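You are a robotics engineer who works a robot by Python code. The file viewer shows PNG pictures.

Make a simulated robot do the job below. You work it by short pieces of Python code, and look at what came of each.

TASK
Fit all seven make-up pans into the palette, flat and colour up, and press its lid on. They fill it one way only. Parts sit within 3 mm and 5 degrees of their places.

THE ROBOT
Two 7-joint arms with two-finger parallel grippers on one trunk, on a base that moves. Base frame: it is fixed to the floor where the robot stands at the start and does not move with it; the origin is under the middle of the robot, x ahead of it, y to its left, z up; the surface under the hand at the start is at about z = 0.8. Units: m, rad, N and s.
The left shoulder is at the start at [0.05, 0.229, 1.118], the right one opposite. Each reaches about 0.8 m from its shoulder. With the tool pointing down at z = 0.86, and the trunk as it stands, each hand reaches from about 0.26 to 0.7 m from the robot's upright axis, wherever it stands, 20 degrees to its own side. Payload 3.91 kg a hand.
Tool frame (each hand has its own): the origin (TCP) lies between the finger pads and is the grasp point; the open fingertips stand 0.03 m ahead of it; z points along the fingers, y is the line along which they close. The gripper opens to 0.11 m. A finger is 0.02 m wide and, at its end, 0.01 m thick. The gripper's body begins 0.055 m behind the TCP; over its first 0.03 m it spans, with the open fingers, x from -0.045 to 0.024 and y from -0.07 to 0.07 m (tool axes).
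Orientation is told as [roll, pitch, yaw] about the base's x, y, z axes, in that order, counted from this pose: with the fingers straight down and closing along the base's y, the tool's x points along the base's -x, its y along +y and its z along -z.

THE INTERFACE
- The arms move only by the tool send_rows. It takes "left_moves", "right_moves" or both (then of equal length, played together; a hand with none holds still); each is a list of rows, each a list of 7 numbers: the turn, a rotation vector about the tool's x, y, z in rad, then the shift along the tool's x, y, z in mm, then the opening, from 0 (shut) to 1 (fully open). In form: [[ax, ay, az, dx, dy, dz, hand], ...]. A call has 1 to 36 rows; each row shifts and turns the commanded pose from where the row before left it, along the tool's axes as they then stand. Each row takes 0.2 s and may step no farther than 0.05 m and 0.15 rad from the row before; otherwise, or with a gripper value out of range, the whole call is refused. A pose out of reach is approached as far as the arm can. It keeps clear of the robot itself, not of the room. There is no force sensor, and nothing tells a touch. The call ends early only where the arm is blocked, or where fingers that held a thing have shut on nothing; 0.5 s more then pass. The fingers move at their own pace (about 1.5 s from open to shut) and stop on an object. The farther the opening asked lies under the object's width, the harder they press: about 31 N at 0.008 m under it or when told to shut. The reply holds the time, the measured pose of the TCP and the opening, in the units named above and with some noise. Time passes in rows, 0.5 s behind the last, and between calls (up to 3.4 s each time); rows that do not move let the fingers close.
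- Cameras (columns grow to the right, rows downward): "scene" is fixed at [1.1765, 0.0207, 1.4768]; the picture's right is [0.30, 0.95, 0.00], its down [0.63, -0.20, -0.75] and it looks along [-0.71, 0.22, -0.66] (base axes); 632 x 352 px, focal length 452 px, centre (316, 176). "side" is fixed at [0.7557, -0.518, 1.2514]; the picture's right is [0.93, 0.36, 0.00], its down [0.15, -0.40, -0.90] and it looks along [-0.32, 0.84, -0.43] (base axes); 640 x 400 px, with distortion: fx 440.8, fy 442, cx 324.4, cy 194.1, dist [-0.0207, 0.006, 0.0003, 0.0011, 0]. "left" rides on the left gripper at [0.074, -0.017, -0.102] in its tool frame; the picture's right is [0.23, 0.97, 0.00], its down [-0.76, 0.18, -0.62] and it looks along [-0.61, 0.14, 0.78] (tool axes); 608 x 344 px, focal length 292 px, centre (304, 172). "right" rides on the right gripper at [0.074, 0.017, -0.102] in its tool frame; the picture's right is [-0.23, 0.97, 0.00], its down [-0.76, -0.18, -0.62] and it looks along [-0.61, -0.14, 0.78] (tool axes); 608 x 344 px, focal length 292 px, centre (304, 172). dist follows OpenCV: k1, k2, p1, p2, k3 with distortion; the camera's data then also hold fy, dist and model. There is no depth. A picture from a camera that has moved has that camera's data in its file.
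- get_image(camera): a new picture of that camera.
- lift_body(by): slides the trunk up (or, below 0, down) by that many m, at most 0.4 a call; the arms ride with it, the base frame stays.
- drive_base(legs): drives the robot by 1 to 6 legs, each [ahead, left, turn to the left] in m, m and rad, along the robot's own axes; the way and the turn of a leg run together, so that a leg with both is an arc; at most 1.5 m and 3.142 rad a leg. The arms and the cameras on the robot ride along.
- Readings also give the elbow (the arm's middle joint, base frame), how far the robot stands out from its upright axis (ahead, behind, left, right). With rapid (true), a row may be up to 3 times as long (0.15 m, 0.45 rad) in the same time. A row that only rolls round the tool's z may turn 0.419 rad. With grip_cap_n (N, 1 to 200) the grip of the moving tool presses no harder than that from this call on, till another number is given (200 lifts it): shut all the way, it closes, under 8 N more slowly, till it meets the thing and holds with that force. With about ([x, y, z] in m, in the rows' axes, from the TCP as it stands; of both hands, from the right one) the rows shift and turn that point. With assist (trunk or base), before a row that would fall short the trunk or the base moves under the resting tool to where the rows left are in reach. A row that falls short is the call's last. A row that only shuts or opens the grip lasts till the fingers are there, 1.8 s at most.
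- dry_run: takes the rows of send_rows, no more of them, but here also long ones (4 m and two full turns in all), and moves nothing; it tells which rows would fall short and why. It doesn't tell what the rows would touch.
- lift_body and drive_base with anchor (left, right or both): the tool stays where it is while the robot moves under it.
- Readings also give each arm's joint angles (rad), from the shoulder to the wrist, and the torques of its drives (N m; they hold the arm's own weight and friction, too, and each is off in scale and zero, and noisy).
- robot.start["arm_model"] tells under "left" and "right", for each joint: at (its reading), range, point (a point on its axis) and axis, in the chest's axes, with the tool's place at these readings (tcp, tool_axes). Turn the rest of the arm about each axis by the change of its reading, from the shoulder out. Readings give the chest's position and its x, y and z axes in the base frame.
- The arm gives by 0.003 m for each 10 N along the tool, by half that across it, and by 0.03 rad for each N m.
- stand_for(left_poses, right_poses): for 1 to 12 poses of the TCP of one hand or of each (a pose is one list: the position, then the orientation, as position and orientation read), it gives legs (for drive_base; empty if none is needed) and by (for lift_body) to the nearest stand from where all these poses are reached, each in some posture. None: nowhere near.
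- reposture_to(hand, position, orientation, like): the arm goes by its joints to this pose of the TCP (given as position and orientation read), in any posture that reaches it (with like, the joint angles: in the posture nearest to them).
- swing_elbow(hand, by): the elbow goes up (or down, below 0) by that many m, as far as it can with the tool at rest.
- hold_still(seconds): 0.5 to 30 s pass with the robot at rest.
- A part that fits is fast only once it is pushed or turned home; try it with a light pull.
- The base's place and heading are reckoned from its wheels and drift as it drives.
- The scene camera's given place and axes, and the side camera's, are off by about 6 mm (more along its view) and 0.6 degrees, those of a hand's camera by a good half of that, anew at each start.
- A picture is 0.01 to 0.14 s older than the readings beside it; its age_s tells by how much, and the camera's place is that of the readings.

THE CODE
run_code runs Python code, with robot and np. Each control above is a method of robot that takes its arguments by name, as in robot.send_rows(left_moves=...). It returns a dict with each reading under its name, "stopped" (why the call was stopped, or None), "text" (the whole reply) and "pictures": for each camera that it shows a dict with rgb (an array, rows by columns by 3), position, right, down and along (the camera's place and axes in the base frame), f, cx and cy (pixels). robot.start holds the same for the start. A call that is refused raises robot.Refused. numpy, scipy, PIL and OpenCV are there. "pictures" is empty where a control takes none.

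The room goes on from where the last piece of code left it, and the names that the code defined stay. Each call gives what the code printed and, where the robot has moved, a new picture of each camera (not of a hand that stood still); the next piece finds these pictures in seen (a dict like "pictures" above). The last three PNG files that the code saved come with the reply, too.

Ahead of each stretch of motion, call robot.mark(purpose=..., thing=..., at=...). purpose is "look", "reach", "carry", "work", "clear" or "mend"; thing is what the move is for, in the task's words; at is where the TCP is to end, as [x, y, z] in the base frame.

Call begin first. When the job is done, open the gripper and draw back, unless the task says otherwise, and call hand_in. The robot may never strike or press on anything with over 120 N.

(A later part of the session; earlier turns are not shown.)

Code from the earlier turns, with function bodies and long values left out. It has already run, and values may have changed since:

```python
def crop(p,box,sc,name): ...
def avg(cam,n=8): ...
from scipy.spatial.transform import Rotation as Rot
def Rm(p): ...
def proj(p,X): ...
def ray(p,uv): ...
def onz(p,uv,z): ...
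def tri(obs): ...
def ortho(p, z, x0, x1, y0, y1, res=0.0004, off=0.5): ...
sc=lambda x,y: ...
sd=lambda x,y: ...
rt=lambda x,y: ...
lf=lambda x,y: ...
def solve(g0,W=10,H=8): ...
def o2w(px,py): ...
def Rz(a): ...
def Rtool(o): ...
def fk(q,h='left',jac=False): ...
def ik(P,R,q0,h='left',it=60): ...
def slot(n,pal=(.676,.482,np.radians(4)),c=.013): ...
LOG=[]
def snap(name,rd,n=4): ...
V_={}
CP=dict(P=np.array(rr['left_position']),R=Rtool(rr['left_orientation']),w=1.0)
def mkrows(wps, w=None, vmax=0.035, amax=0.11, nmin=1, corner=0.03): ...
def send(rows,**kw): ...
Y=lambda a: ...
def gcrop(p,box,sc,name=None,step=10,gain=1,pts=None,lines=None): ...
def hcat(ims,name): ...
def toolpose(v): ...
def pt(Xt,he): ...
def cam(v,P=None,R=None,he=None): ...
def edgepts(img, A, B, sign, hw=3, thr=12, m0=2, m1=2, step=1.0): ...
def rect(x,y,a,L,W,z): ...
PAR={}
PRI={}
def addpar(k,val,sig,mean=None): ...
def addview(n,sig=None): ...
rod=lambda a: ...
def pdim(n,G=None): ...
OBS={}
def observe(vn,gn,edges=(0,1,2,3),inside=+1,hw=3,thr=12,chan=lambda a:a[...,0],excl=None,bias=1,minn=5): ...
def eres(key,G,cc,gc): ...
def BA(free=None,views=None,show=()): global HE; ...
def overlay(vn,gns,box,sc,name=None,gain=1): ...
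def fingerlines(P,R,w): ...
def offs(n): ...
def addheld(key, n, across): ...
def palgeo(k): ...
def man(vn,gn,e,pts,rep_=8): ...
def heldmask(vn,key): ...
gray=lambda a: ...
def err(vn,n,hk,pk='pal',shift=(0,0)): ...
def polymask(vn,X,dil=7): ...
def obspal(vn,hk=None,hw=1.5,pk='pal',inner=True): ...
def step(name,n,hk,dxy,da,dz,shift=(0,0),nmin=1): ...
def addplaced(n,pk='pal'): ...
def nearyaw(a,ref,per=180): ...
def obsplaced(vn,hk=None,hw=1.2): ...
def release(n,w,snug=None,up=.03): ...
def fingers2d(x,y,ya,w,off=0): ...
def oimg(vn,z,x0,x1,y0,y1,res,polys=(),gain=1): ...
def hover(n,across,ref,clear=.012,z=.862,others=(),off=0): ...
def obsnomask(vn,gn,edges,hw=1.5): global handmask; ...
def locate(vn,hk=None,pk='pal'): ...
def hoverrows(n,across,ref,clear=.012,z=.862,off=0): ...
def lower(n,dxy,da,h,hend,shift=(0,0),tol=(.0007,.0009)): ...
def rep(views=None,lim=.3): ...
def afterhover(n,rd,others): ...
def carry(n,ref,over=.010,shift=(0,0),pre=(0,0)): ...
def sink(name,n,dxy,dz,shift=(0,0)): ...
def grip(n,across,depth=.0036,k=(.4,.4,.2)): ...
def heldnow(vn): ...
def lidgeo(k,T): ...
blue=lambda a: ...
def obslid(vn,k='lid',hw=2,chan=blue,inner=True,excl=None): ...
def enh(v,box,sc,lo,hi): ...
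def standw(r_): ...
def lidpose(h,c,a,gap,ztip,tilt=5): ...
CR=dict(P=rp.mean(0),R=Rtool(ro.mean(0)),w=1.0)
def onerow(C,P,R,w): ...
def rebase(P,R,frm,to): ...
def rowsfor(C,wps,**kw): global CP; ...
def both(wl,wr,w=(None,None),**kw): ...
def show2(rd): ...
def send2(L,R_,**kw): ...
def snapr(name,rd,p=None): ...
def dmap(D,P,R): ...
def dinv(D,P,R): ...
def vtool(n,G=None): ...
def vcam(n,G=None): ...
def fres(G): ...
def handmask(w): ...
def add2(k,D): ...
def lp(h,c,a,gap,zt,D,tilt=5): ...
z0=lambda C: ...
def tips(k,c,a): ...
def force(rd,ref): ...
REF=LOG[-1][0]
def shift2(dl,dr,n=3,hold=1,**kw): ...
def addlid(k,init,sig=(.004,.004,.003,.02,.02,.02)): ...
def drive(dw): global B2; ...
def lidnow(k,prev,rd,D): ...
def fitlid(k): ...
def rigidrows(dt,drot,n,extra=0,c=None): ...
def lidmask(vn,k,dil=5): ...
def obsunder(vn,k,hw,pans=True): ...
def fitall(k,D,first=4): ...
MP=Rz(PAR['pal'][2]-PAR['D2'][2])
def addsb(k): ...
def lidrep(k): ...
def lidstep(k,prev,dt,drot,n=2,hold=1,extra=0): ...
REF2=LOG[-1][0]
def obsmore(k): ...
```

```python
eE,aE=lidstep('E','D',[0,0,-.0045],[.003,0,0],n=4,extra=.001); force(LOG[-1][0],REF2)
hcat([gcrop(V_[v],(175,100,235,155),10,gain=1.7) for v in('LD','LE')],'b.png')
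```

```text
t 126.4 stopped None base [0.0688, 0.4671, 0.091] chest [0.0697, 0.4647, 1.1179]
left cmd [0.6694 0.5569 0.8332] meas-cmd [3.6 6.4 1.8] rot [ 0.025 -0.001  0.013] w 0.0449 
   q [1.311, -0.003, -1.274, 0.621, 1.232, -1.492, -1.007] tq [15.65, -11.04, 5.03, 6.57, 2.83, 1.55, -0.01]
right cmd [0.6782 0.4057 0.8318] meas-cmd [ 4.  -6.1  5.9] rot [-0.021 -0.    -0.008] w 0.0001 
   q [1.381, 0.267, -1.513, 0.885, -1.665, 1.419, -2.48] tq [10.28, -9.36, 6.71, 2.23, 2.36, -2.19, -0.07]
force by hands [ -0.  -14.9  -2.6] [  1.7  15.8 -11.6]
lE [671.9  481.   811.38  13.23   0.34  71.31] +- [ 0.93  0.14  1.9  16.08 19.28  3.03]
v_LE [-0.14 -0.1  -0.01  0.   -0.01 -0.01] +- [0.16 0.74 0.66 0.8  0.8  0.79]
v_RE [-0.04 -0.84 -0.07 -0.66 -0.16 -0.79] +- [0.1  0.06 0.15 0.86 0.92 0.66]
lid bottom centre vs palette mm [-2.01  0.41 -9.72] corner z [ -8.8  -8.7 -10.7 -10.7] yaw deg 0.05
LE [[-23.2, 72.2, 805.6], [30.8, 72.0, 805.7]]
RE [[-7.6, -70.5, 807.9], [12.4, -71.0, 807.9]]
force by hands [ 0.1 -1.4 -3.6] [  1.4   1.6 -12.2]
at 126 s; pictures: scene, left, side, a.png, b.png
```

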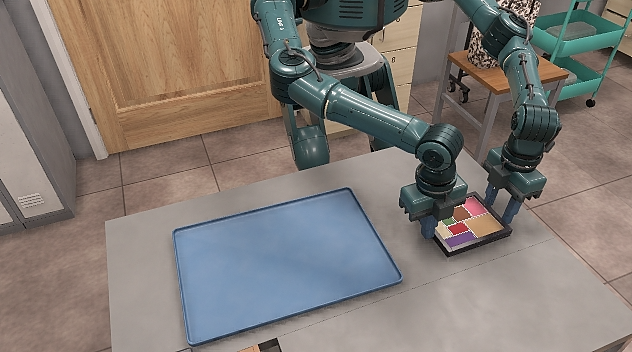

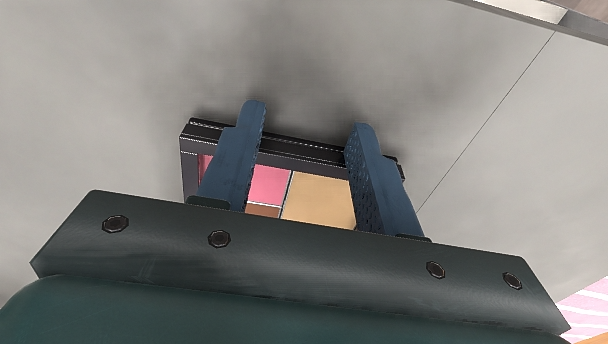

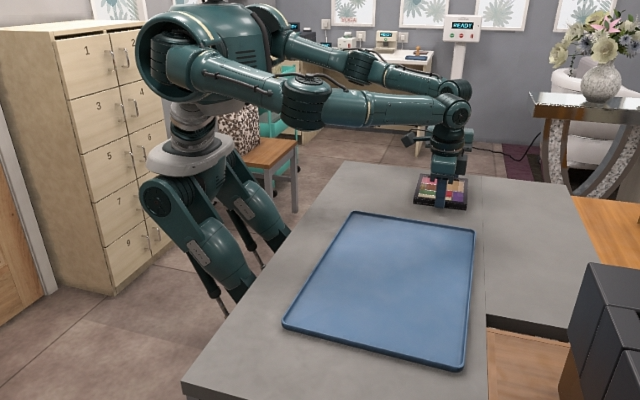

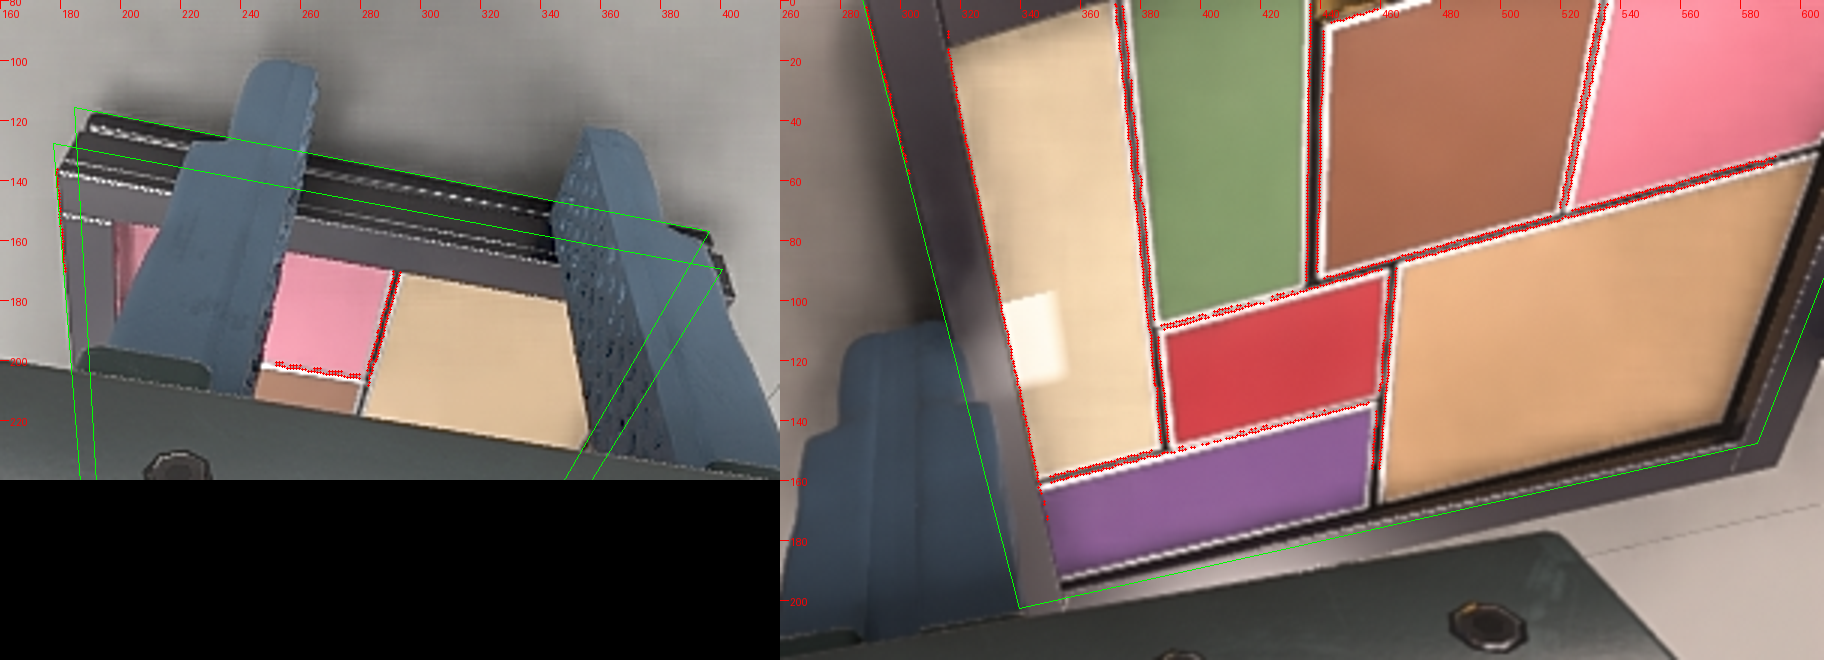

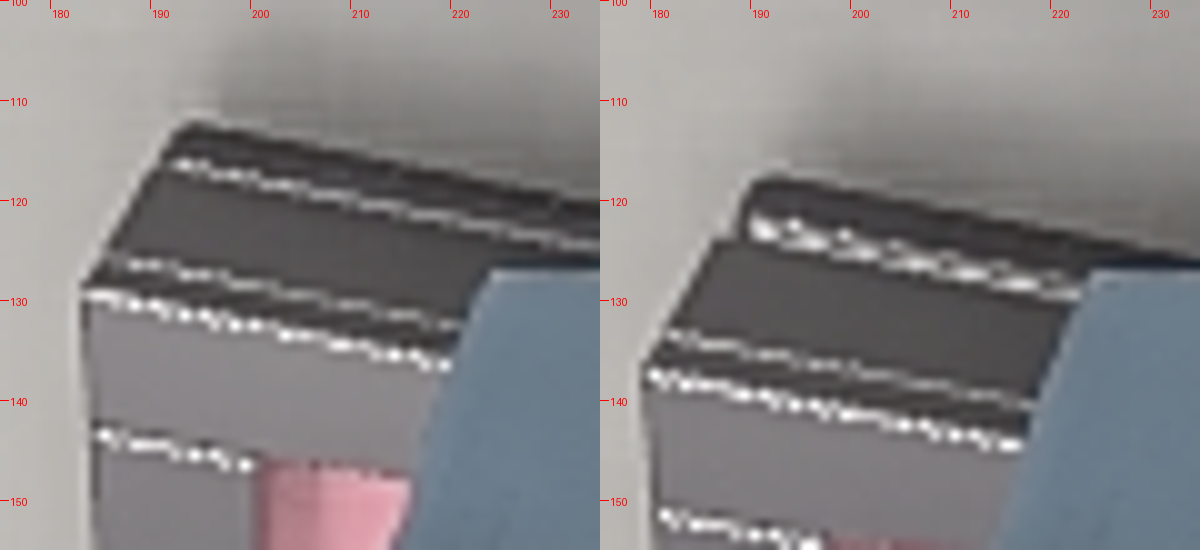

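```python
import inspect
pl=avg('left',4);pr=avg('right',4);ps=avg('scene',6);pd=avg('side',6)
hcat([gcrop(pl,(0,0,608,344),2,step=50)],'a.png')
hcat([gcrop(pr,(0,0,608,344),2,step=50)],'b.png')
hcat([gcrop(ps,(0,0,632,352),1,step=50),gcrop(pd,(0,0,640,400),1,step=50)],'c.png')
print(LOG[-1][0]['text'])
print(PAR['ldim'],PAR['lD'],PAR['pal'],PAR['pz'])
```

```text
t: 126.4
left_position: [0.673, 0.5633, 0.835]
left_orientation: [0.002, -0.062, -1.505]
left_gripper_width: 0.0449
left_joint angles: [1.311, -0.003, -1.274, 0.621, 1.232, -1.492, -1.007]
left_joint torques: [15.65, -11.04, 5.03, 6.57, 2.83, 1.55, -0.01]
left_elbow: [0.399, 0.7048, 1.0433]
right_position: [0.6822, 0.3996, 0.8377]
right_orientation: [0.066, 0.002, 0.045]
right_gripper_width: 0.0001
right_joint angles: [1.381, 0.267, -1.513, 0.885, -1.665, 1.419, -2.48]
right_joint torques: [10.28, -9.36, 6.71, 2.23, 2.36, -2.19, -0.07]
right_elbow: [0.4456, 0.2069, 1.0656]
left joints allow a turn about the tool's z of: [1.92, -4.014]
right joints allow a turn about the tool's z of: [5.411, -0.524]
trunk travel left (down, up): [-0.339, 0.164]
robot x, y, heading: [0.0688, 0.4671, 0.091]
stands out: [0.665, 0.295, 0.295, 0.355]
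chest position: [0.0697, 0.4647, 1.1179]
chest axes: [[0.9957, 0.0922, 0.0016], [-0.0922, 0.9957, -0.0001], [-0.0016, 0.0, 1.0]]
[0.1193 0.1448 0.0096] [0.6741 0.4812 0.8167 0.0029 0.0025 0.0703] [0.6739 0.4809 0.0704] [0.8102 0.006  0.0061 0.0103]
at 126 s; pictures: a.png, b.png, c.png
```

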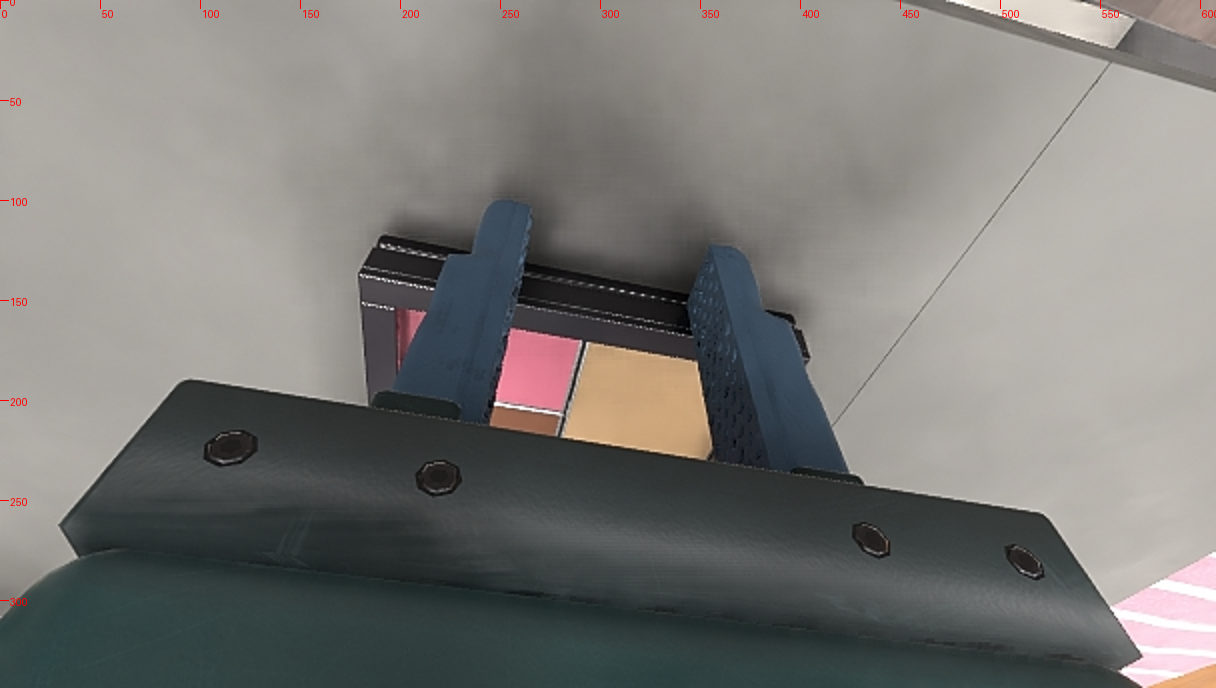

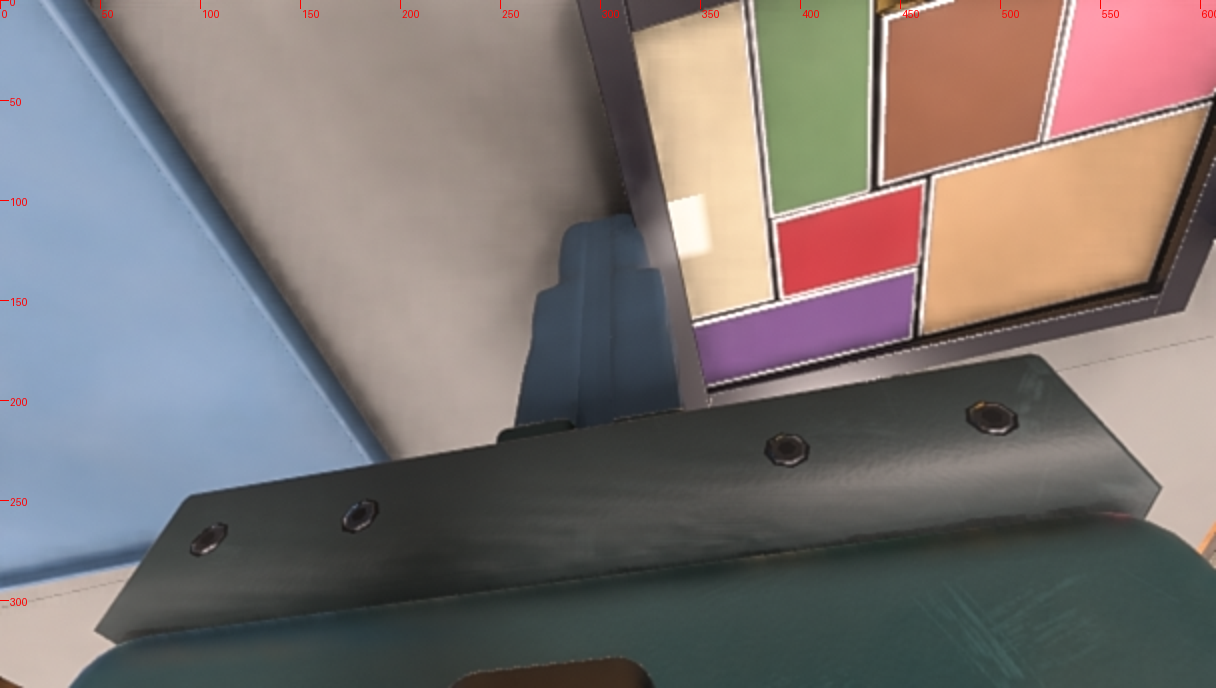

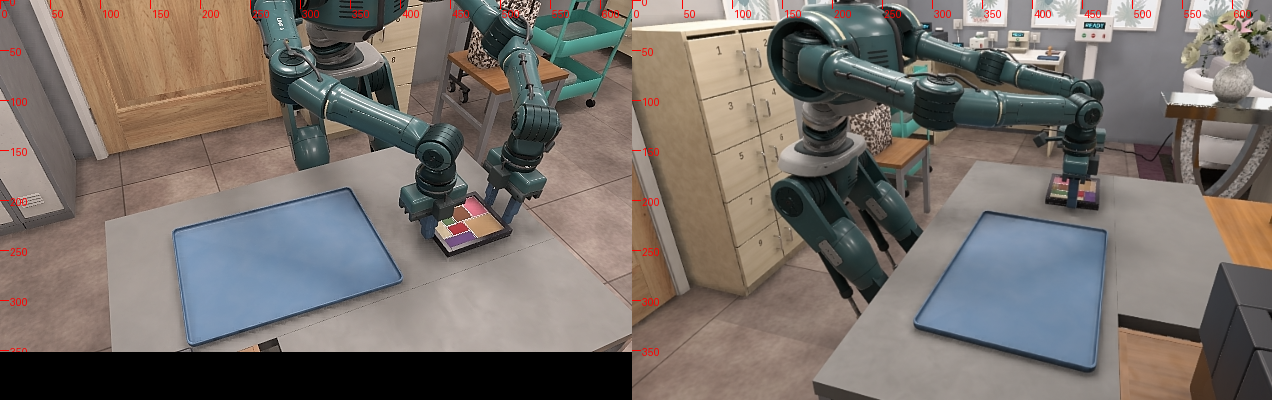

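```python
c=PAR['lD'][:2]; a=PAR['lD'][5]
for h,C in(('left',CP),('right',CR)):
    P,R=lp(h,c,a,-10.5,.804,'D2',5); print(h,np.round((C['P']-P)*1000,1),np.round(Rot.from_matrix(C['R']@R.T).as_rotvec(),4))
for k in 'BCDE':
    try: tips(k,c,a); print(k,np.round((V_['L'+k]['P']-V_['L'+k]['CP'])*1000,1),np.round((V_['R'+k]['P']-V_['R'+k]['CP'])*1000,1),V_['L'+k]['CP'],V_['R'+k]['CP'])
    except Exception as e: print(k,e)
print([k for k in V_])
for i in range(-12,0):
    r,P,R=LOG[i]; print(r['t'],np.round((r['left_position']-P)*1000,1),np.round(Rot.from_matrix(Rtool(r['left_orientation'])@R.T).as_rotvec(),3),r['left_position'],r['right_position'],r['right_orientation'])
hcat([gcrop(V_['LD'],(170,105,260,165),7,gain=1.8),gcrop(pl,(170,105,260,165),7,gain=1.8)],'a.png')
```

```text
left [ -711.2 10467.3     0.1] [-0.      0.001  -0.0145]
right [   706.2 -10466.2     -1.3] [-0.      0.001  -0.0145]
LB [[-25.2, 72.9, 816.0], [28.8, 72.8, 816.0]]
RB [[-9.9, -70.6, 814.3], [10.1, -71.1, 814.2]]
B [ 4.6  5.9 -1.2] [ 4.  -6.6 -1.6] [0.6692 0.5579 0.8454] [0.6782 0.4048 0.8445]
LC [[-25.8, 73.1, 812.1], [28.2, 73.1, 812.0]]
RC [[-9.7, -70.6, 810.3], [10.3, -71.0, 810.3]]
C [3.3 7.  0.7] [ 4.4 -6.4 -0.9] [0.6693 0.558  0.8414] [0.6783 0.4048 0.8405]
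LD [[-25.1, 72.6, 811.2], [28.9, 72.5, 811.2]]
RD [[-9.7, -70.5, 809.2], [10.3, -70.9, 809.2]]
D [3.8 7.1 4.4] [ 4.  -6.8  2.3] [0.6693 0.558  0.8374] [0.6783 0.4048 0.8365]
LE [[-25.5, 72.2, 805.6], [28.5, 72.0, 805.7]]
RE [[-9.7, -70.6, 807.9], [10.3, -71.0, 807.9]]
E [3.6 6.4 1.8] [ 4.  -6.1  5.9] [0.6694 0.5569 0.8332] [0.6782 0.4057 0.8318]
['v0', 'tan_h', 'S', 'tan_g', 'tan_p', 'tan_q', 'tan_r', 'tan_s', 'tan_u', 'cream_h', 'cream_g', 'cream_p', 'cream_q', 'cream_s', 'cream_u', 'purple_h', 'purple_g', 'purple_p', 'purple_s', 'purple_t', 'purple_u', 'green_h', 'green_g', 'green_p', 'green_s', 'green_u', 'red_h', 'red_g', 'red_p', 'red_q', 'red_s', 'red_u', 'pink_h', 'pink_g', 'pink_p', 'pink_q', 'pink_s', 'pink_u', 'brown_h', 'brown_g', 'brown_p', 'brown_q', 'brown_s', 'brown_t', 'brown_v', 'brown_w', 'brown_u', 'L1', 'R1', 'Sr', 'L2', 'R2', 'L3', 'R3', 'L4', 'R4', 'L5', 'R5', 'L6', 'R6', 'L7', 'R7', 'L8', 'R8', 'L9', 'R9', 'LA', 'RA', 'LB', 'RB', 'LC', 'RC', 'LD', 'RD', 'LE', 'RE']
108.4 [ 2.5  0.1 -0.2] [0.002 0.001 0.004] [0.6149, 0.1734, 0.837] [0.6469, 0.0008, 0.8375] [0.089, 0.002, 0.187]
109.7 [ 2.8  2.5 -1. ] [0.007 0.001 0.004] [0.6165, 0.1689, 0.836] [0.6461, 0.0028, 0.8365] [0.083, 0.003, 0.186]
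110.6 [ 2.3  5.6 -1.5] [0.022 0.002 0.011] [0.6167, 0.1685, 0.8355] [0.6473, 0.0039, 0.8352] [0.073, 0.004, 0.185]
112.1 [ 2.3  4.8 -1. ] [0.024 0.006 0.008] [0.6167, 0.1677, 0.872] [0.6462, 0.0034, 0.8696] [0.072, 0.004, 0.178]
115.6 [ 5.7  5.7 -1.2] [0.027 0.005 0.01 ] [0.6688, 0.2514, 0.8718] [0.6772, 0.0874, 0.8705] [0.063, 0.006, 0.053]
120.6 [ 4.6  7.1 -2.7] [ 0.032 -0.001  0.011] [0.6726, 0.5655, 0.8478] [0.6833, 0.3991, 0.8477] [0.062, 0.0, 0.047]
121.8 [ 4.1  5.8 -0.8] [ 0.029 -0.     0.01 ] [0.6721, 0.5635, 0.8477] [0.6817, 0.3982, 0.8459] [0.07, 0.008, 0.042]
122.4 [ 2.9  6.1 -0.2] [ 0.033 -0.     0.01 ] [0.6712, 0.5642, 0.8456] [0.6798, 0.3986, 0.8433] [0.06, 0.005, 0.048]
123.1 [ 4.6  5.9 -1.2] [0.029 0.002 0.011] [0.6738, 0.5638, 0.8442] [0.6822, 0.3982, 0.8429] [0.062, 0.005, 0.047]
124.2 [3.3 7.  0.7] [0.028 0.002 0.015] [0.6726, 0.565, 0.8421] [0.6827, 0.3984, 0.8396] [0.061, 0.003, 0.046]
125.3 [3.8 7.1 4.4] [0.025 0.002 0.01 ] [0.6731, 0.5651, 0.8418] [0.6823, 0.398, 0.8388] [0.066, 0.002, 0.043]
126.4 [3.6 6.4 1.8] [ 0.025 -0.001  0.013] [0.673, 0.5633, 0.835] [0.6822, 0.3996, 0.8377] [0.066, 0.002, 0.045]
at 126 s; pictures: a.png
```

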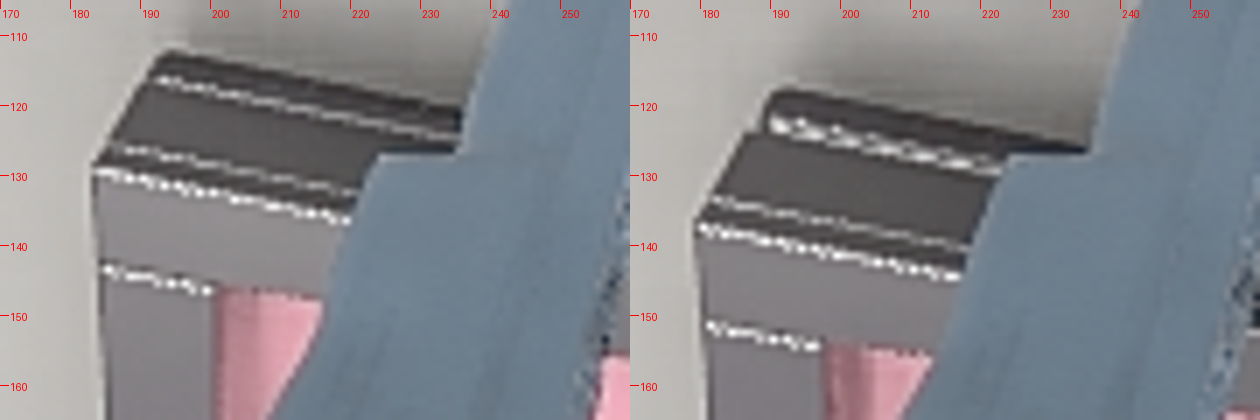

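```python
OFF={}
for h,C in(('left',CP),('right',CR)):
    P,R=lp(h,c,a,-.008,.804,'D2',5); d=MP.T@(C['P']-P); print(h,np.round(d*1000,1)); OFF[h]=(MP@[d[0],0,0],C['R']@R.T)
def lq(h,gap,zt,tilt):
    P,R=lp(h,c,a,gap,zt,'D2',tilt); return P+OFF[h][0],OFF[h][1]@R
wl=[lq('left',.006,.8065,5),lq('left',.006,.828,3),lq('left',-.015,.8265,1.5)]
wr=[lq('right',.006,.8095,5),lq('right',.006,.828,3),lq('right',-.015,.8265,1.5)]
L,R_=both(wl,wr,vmax=.010,corner=.005)
for h,C,rows in(('left',CP,L),('right',CR,R_)):
    P=C['P'].copy();R=C['R'].copy(); sg=1 if h=='left' else -1
    P0,R0=lq(h,0,.8,5); tp=np.array([-.01,0,.03] if sg>0 else [0,.01,.03]); T0=P0+R0@tp
    o=[np.round(MP.T@(P+R@tp-T0)*1000*[1,sg,1],1)[1:].tolist()]
    for x in rows:
        P=P+R@np.array(x[3:6])/1000; R=R@Rot.from_rotvec(x[:3]).as_matrix(); o.append(np.round(MP.T@(P+R@tp-T0)*1000*[1,sg,1],1)[1:].tolist())
    print(h,o)
print(robot.dry_run(left_moves=L,right_moves=R_)['text'])
```

```text
left [-1.8 -0.5  0.1]
right [-3.2  2.  -1.3]
left [[-8.5, 4.1], [-6.6, 4.4], [-2.0, 5.2], [4.9, 7.7], [6.0, 16.2], [5.8, 24.9], [-1.4, 27.5], [-8.6, 27.0], [-13.1, 26.6], [-15.0, 26.5]]
right [[-10.2, 2.7], [-8.4, 3.5], [-4.0, 5.3], [2.8, 8.4], [5.9, 16.2], [5.6, 24.9], [-1.5, 27.5], [-8.7, 27.0], [-13.3, 26.6], [-15.1, 26.5]]
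every row is in reach
at 126 s; pictures: scene, side
```

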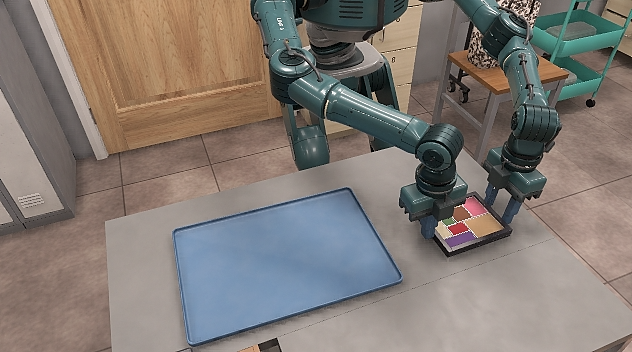

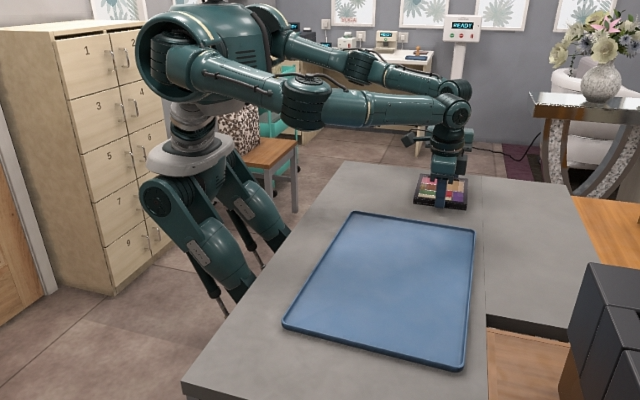

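```python
robot.mark(purpose='reach',thing='lid (top, to press it on)',at=[float(x) for x in wl[-1][0]])
rd=send2(L,R_); force(rd,REF); REF3=rd
snap('LF',rd); snapr('RF',rd); add2('F','D2')
hcat([gcrop(V_['LF'],(150,60,450,260),4,gain=1.6,step=20)],'a.png')
hcat([gcrop(V_['RF'],(200,0,608,240),3,step=20)],'b.png')
ps=avg('scene',6);pd=avg('side',6)
hcat([gcrop(ps,(385,120,565,270),4,step=20),gcrop(pd,(400,140,490,220),7,step=20)],'c.png')
```

```text
t 128.5 stopped None base [0.0688, 0.4671, 0.091] chest [0.0703, 0.4639, 1.1179]
left cmd [0.6699 0.5486 0.8562] meas-cmd [ 3.9 -3.6  1.1] rot [ 0.004 -0.043 -1.458] w 0.0448 
   q [1.356, -0.066, -1.276, 0.581, 1.215, -1.539, -0.986] tq [17.2, -0.94, 3.0, 2.08, -0.07, 0.05, 0.02]
right cmd [0.6777 0.4125 0.8562] meas-cmd [2.8 0.7 0.9] rot [ 0.     0.044 -1.466] w 0.0001 
   q [1.421, 0.225, -1.524, 0.878, -1.663, 1.471, -2.449] tq [16.14, -0.44, 5.93, -0.99, 0.08, 0.11, -0.01]
force by hands [ 0.3  0.5 -0.7] [0.5 0.2 0.1]
at 129 s; pictures: scene, right, left, side, a.png, b.png, c.png
```

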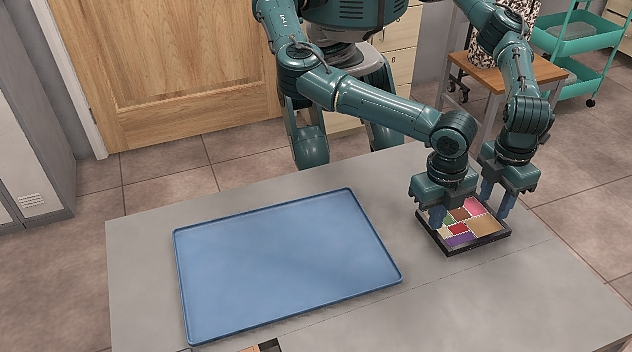

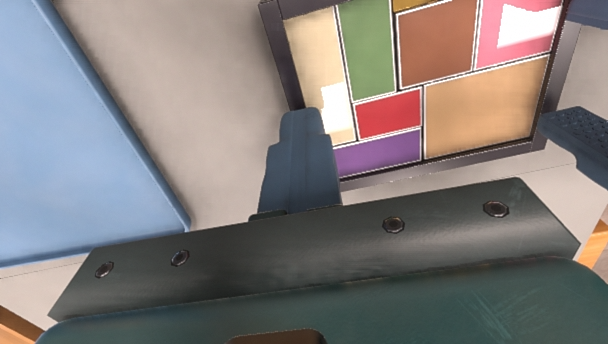

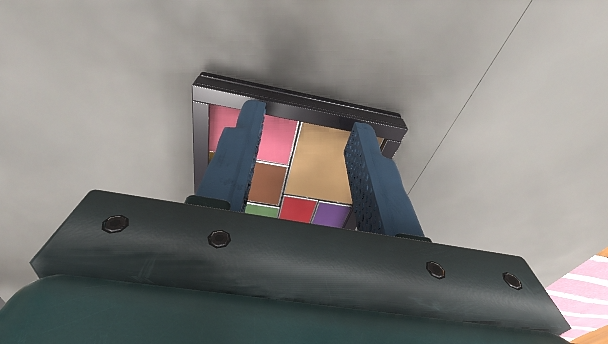

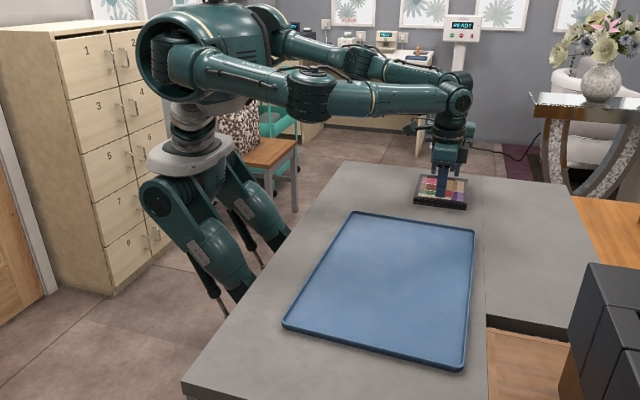

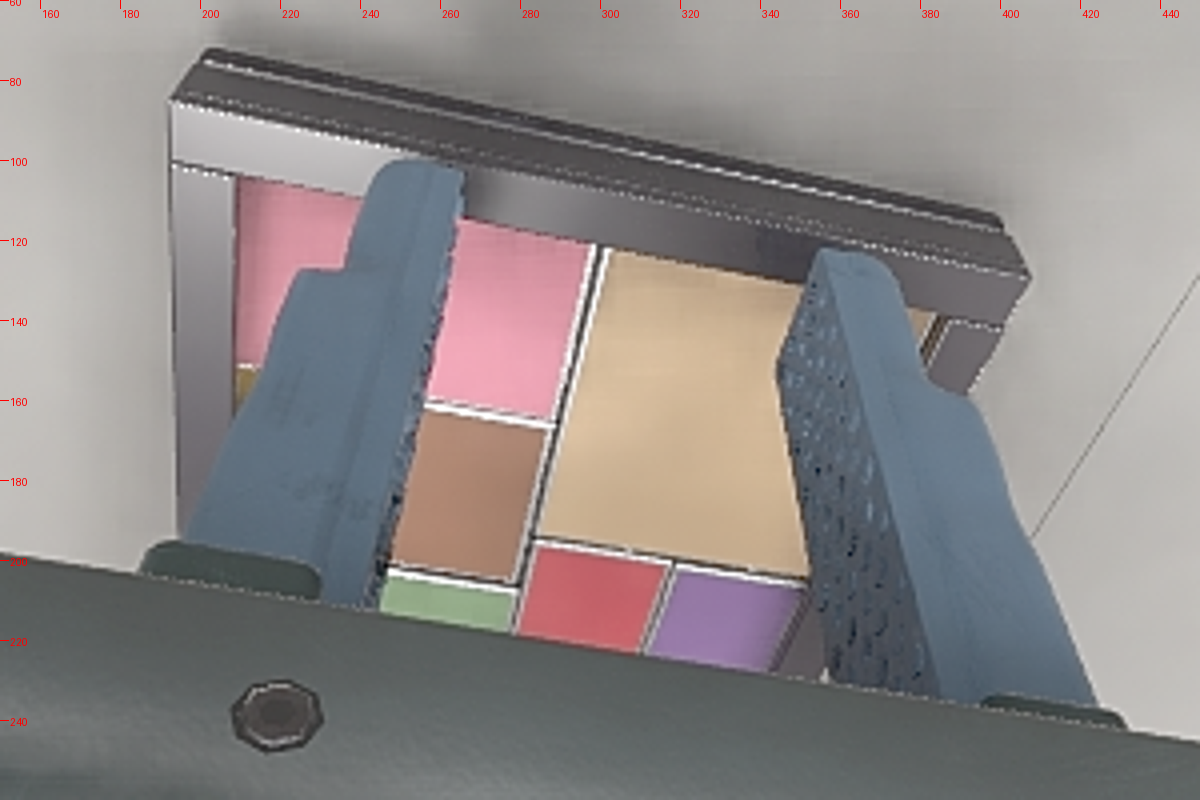

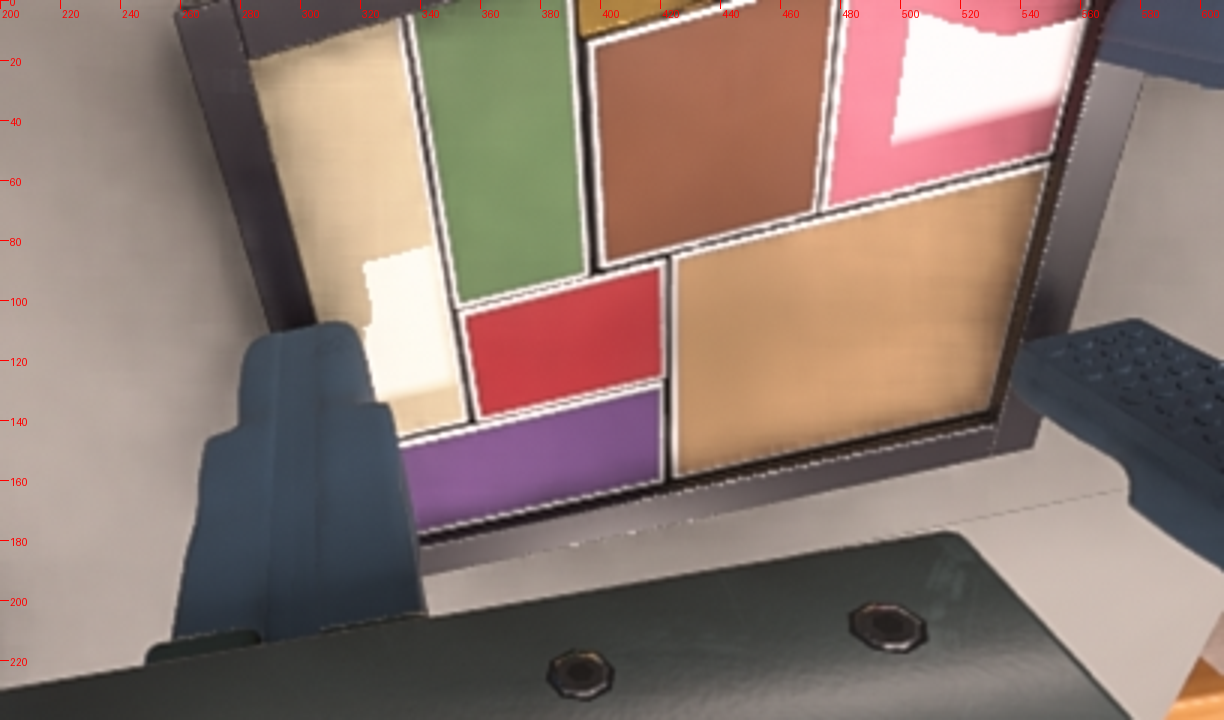

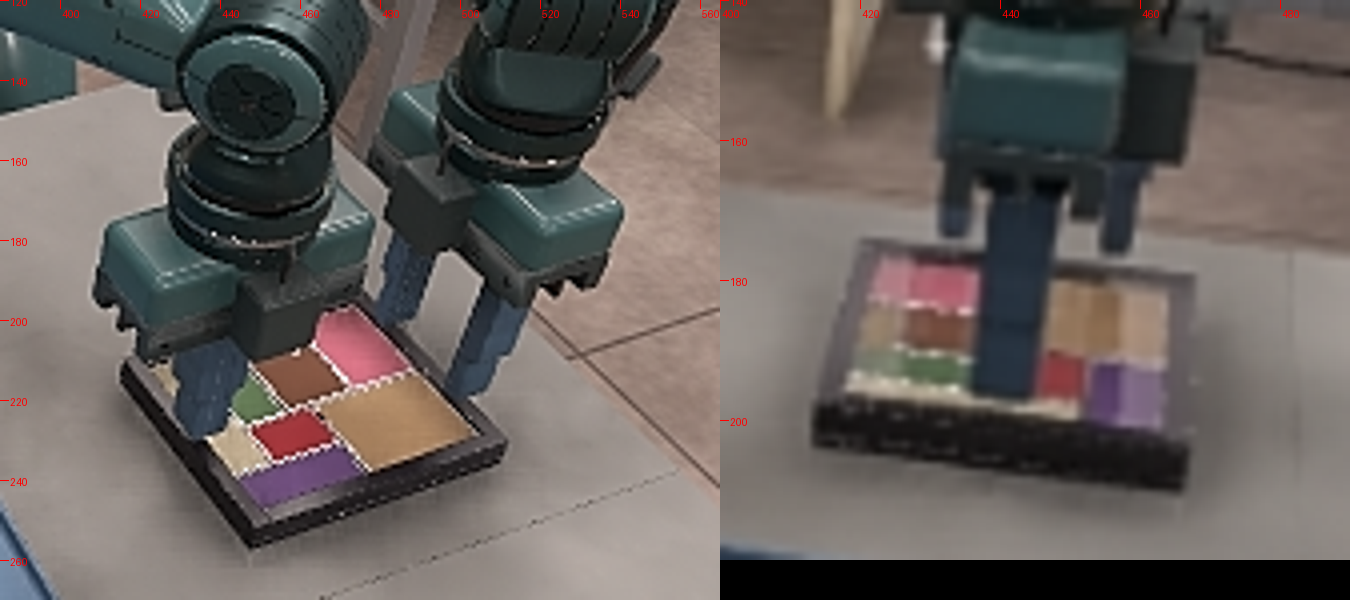

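```python
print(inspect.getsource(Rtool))
R0=np.diag([-1.,1,-1]); show2(rd)
import types
for n,f in list(globals().items()):
    if isinstance(f,types.FunctionType) and f.__globals__ is globals():
        def names(co):
            s=set(co.co_names)
            for k in co.co_consts:
                if isinstance(k,types.CodeType): s|=names(k)
            return s
        hit=names(f.__code__)&{'R0','P0','T0','tp','o','sg','pl','pr','ps','pd','OFF','lq','c','a'}
        if hit: print(n,hit)
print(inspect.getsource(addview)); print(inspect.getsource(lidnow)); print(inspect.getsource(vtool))
```

```text
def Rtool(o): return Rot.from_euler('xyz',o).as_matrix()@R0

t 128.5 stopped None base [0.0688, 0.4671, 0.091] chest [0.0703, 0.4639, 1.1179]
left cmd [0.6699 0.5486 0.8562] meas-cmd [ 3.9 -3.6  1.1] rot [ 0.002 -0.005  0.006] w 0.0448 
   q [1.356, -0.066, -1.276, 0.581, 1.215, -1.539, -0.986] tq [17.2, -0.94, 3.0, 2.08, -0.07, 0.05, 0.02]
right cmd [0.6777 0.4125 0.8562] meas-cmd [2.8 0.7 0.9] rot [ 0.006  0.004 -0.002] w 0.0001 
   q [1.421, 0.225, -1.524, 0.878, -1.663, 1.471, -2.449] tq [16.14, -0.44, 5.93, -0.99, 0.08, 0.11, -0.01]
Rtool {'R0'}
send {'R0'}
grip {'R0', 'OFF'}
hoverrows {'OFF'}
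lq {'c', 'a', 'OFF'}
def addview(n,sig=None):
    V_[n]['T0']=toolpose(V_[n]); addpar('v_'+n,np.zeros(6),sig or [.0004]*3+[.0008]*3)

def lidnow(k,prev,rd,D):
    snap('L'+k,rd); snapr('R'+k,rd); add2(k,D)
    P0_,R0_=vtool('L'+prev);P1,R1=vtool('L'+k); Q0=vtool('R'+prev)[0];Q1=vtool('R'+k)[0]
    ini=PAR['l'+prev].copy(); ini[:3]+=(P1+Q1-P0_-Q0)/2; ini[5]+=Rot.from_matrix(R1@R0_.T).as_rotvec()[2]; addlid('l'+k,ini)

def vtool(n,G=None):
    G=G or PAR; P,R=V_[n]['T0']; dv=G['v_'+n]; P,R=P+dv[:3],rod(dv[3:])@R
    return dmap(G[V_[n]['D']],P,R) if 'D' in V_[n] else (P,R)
at 129 s; pictures: none, as the robot has not moved
```

```python
def fitlid(k,rd,ini,new=True,sv=.001):
    if new: snap('L'+k,rd); snapr('R'+k,rd)
    add2(k,'D2'); lk='l'+k; addlid(lk,np.array(ini).copy())
    for v in('v_L'+k,'v_R'+k): PRI[v][1][:3]=sv; PRI[v][1][3:]=.002
    vs=['L'+k,'R'+k]; fr=[lk,'v_L'+k,'v_R'+k]
    for i,hw in enumerate((3,2,1.5,1.2)):
        for vn in vs: obslid(vn,lk,hw=hw,chan=gray,inner=True); obsunder(vn,lk,hw,i>0)
        if i==0: OBS.pop(('L'+k,lk+'_ob',0),None); OBS.pop(('R'+k,lk+'_it',1),None)
        if i>0: obsmore(k)
        BA(fr,vs,show=fr if i==3 else ())
    rep(vs,.55)
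    hcat([overlay('L'+k,[lk+'_ot',lk+'_ob'],(170,60,430,240),3,gain=1.4),overlay('R'+k,[lk+'_ot'],(240,0,608,220),3)],'a.png')
    return lidrep(k)
fitlid('F',rd,PAR['lD'])
lidrep('D')
```

```text
lF [673.95 480.48 816.88   1.88   2.98  72.35] +- [0.09 0.07 0.28 3.89 3.78 1.7 ]
v_LF [ 0.36  0.64  0.3   0.42 -1.11  1.1 ] +- [0.12 0.13 0.19 1.63 1.69 1.19]
v_RF [-0.24 -0.23  0.07 -0.93 -0.26  0.13] +- [0.13 0.07 0.18 1.5  1.61 0.83]
lid bottom centre vs palette mm [-0.03 -0.37 -4.22] corner z [-4.3 -3.9 -4.2 -4.5] yaw deg 0.11
LF [[-25.1, 56.0, 827.3], [28.9, 55.5, 827.6]]
RF [[-10.8, -56.0, 827.2], [9.2, -56.4, 827.1]]
lid bottom centre vs palette mm [ 0.14  0.33 -4.41] corner z [-4.4 -4.1 -4.5 -4.8] yaw deg -0.00
LD [[-25.1, 72.6, 811.2], [28.9, 72.5, 811.2]]
RD [[-9.7, -70.5, 809.2], [10.3, -70.9, 809.2]]
at 129 s; pictures: a.png
```

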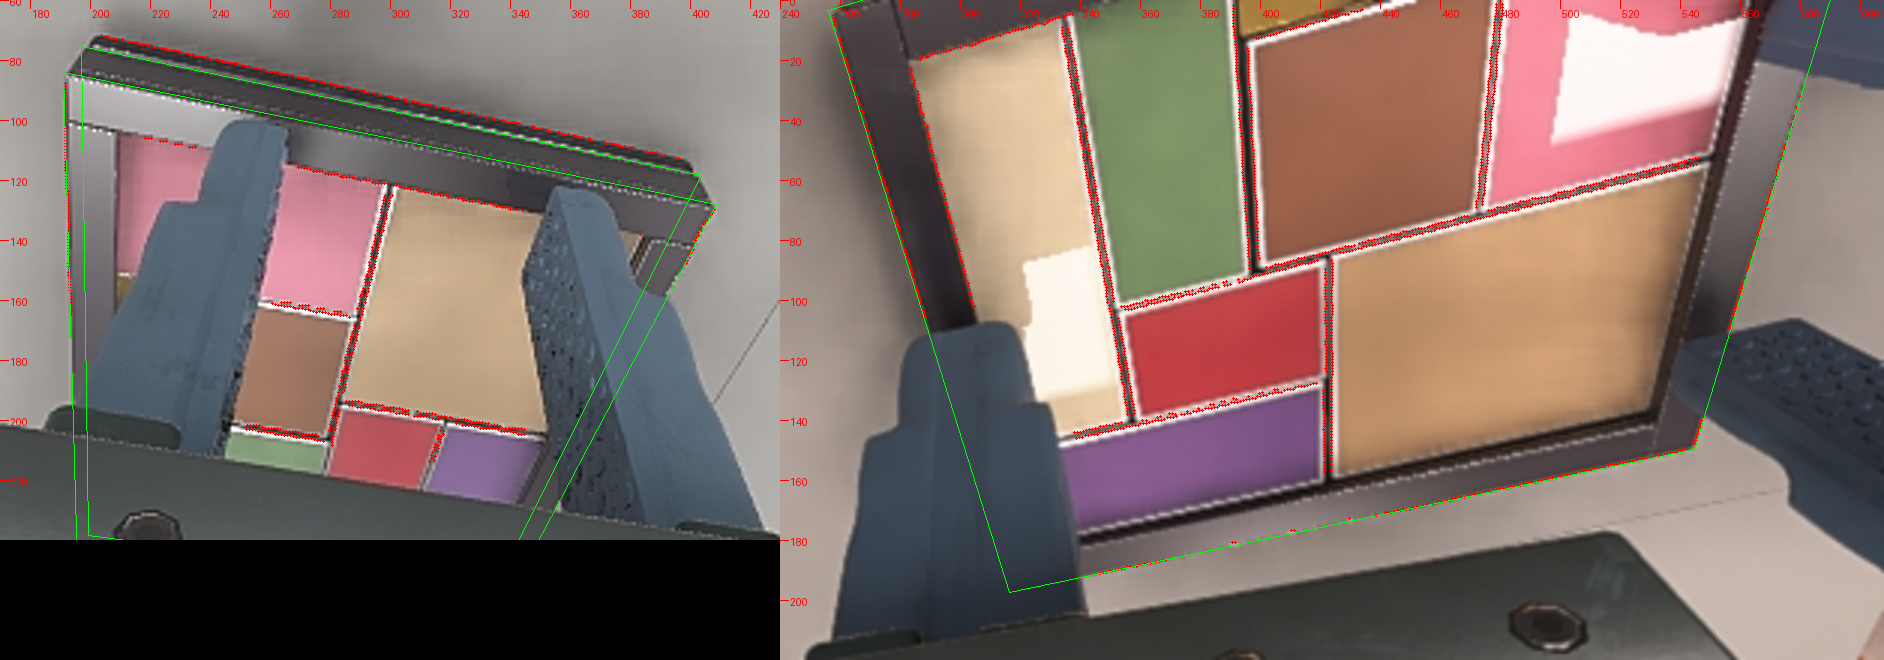

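```python
def vrows(dl,dr):
    L=[[0,0,0,*map(float,CP['R'].T@(MP@np.array(d))),CP['w']] for d in dl]
    R_=[[0,0,0,*map(float,CR['R'].T@(MP@np.array(d))),CR['w']] for d in dr]
    return L,R_
st=[3,4.5,3.5,2.5,2.5,2,1,0]
robot.mark(purpose='work',thing='press the lid home on the palette',at=[float(x) for x in CP['P']+[.004,0,-.011]])
L,R_=vrows([[0,(.5 if i<2 else 0),-s] for i,s in enumerate(st)],[[0,(-.5 if i<2 else 0),-s] for i,s in enumerate(st)])
rd=send2(L,R_); force(rd,REF3)
fitlid('G',rd,PAR['lF'])
hcat([gcrop(V_['LF'],(180,60,270,120),7,gain=1.8),gcrop(V_['LG'],(175,70,265,130),7,gain=1.8)],'b.png')
```

```text
t 130.3 stopped None base [0.0688, 0.4671, 0.091] chest [0.0694, 0.464, 1.1188]
left cmd [0.6699 0.5496 0.8372] meas-cmd [ 3.4 -3.2  9.8] rot [ 0.001 -0.007  0.003] w 0.0442 
   q [1.34, -0.082, -1.274, 0.541, 1.204, -1.517, -1.011] tq [7.06, 0.52, 0.04, -0.4, -0.26, -0.55, -0.13]
right cmd [0.6778 0.4115 0.8372] meas-cmd [2.4 2.  8.7] rot [ 0.006 -0.004 -0.002] w 0.0001 
   q [1.403, 0.215, -1.531, 0.857, -1.674, 1.447, -2.459] tq [6.8, -0.16, 2.2, -2.17, 0.04, 0.3, -0.09]
force by hands [ -1.9   1.7 -17.2] [ -0.4  -0.3 -16.4]
lG [673.75 480.84 815.71   2.21   1.5   76.1 ] +- [0.09 0.07 0.28 4.16 3.41 1.67]
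v_LG [-0.41  0.04  0.75  0.07 -0.54 -0.52] +- [0.11 0.15 0.18 1.74 1.75 1.43]
v_RG [-0.09 -0.13  0.64 -1.83 -0.25  1.  ] +- [0.12 0.05 0.16 1.44 1.55 0.83]
lid bottom centre vs palette mm [-0.18  0.   -5.39] corner z [-5.3 -5.1 -5.5 -5.6] yaw deg 0.33
LG [[-25.3, 56.2, 817.3], [28.7, 55.3, 817.7]]
RG [[-10.6, -56.2, 817.2], [9.4, -56.7, 817.3]]
at 130 s; pictures: scene, right, left, side, a.png, b.png
```

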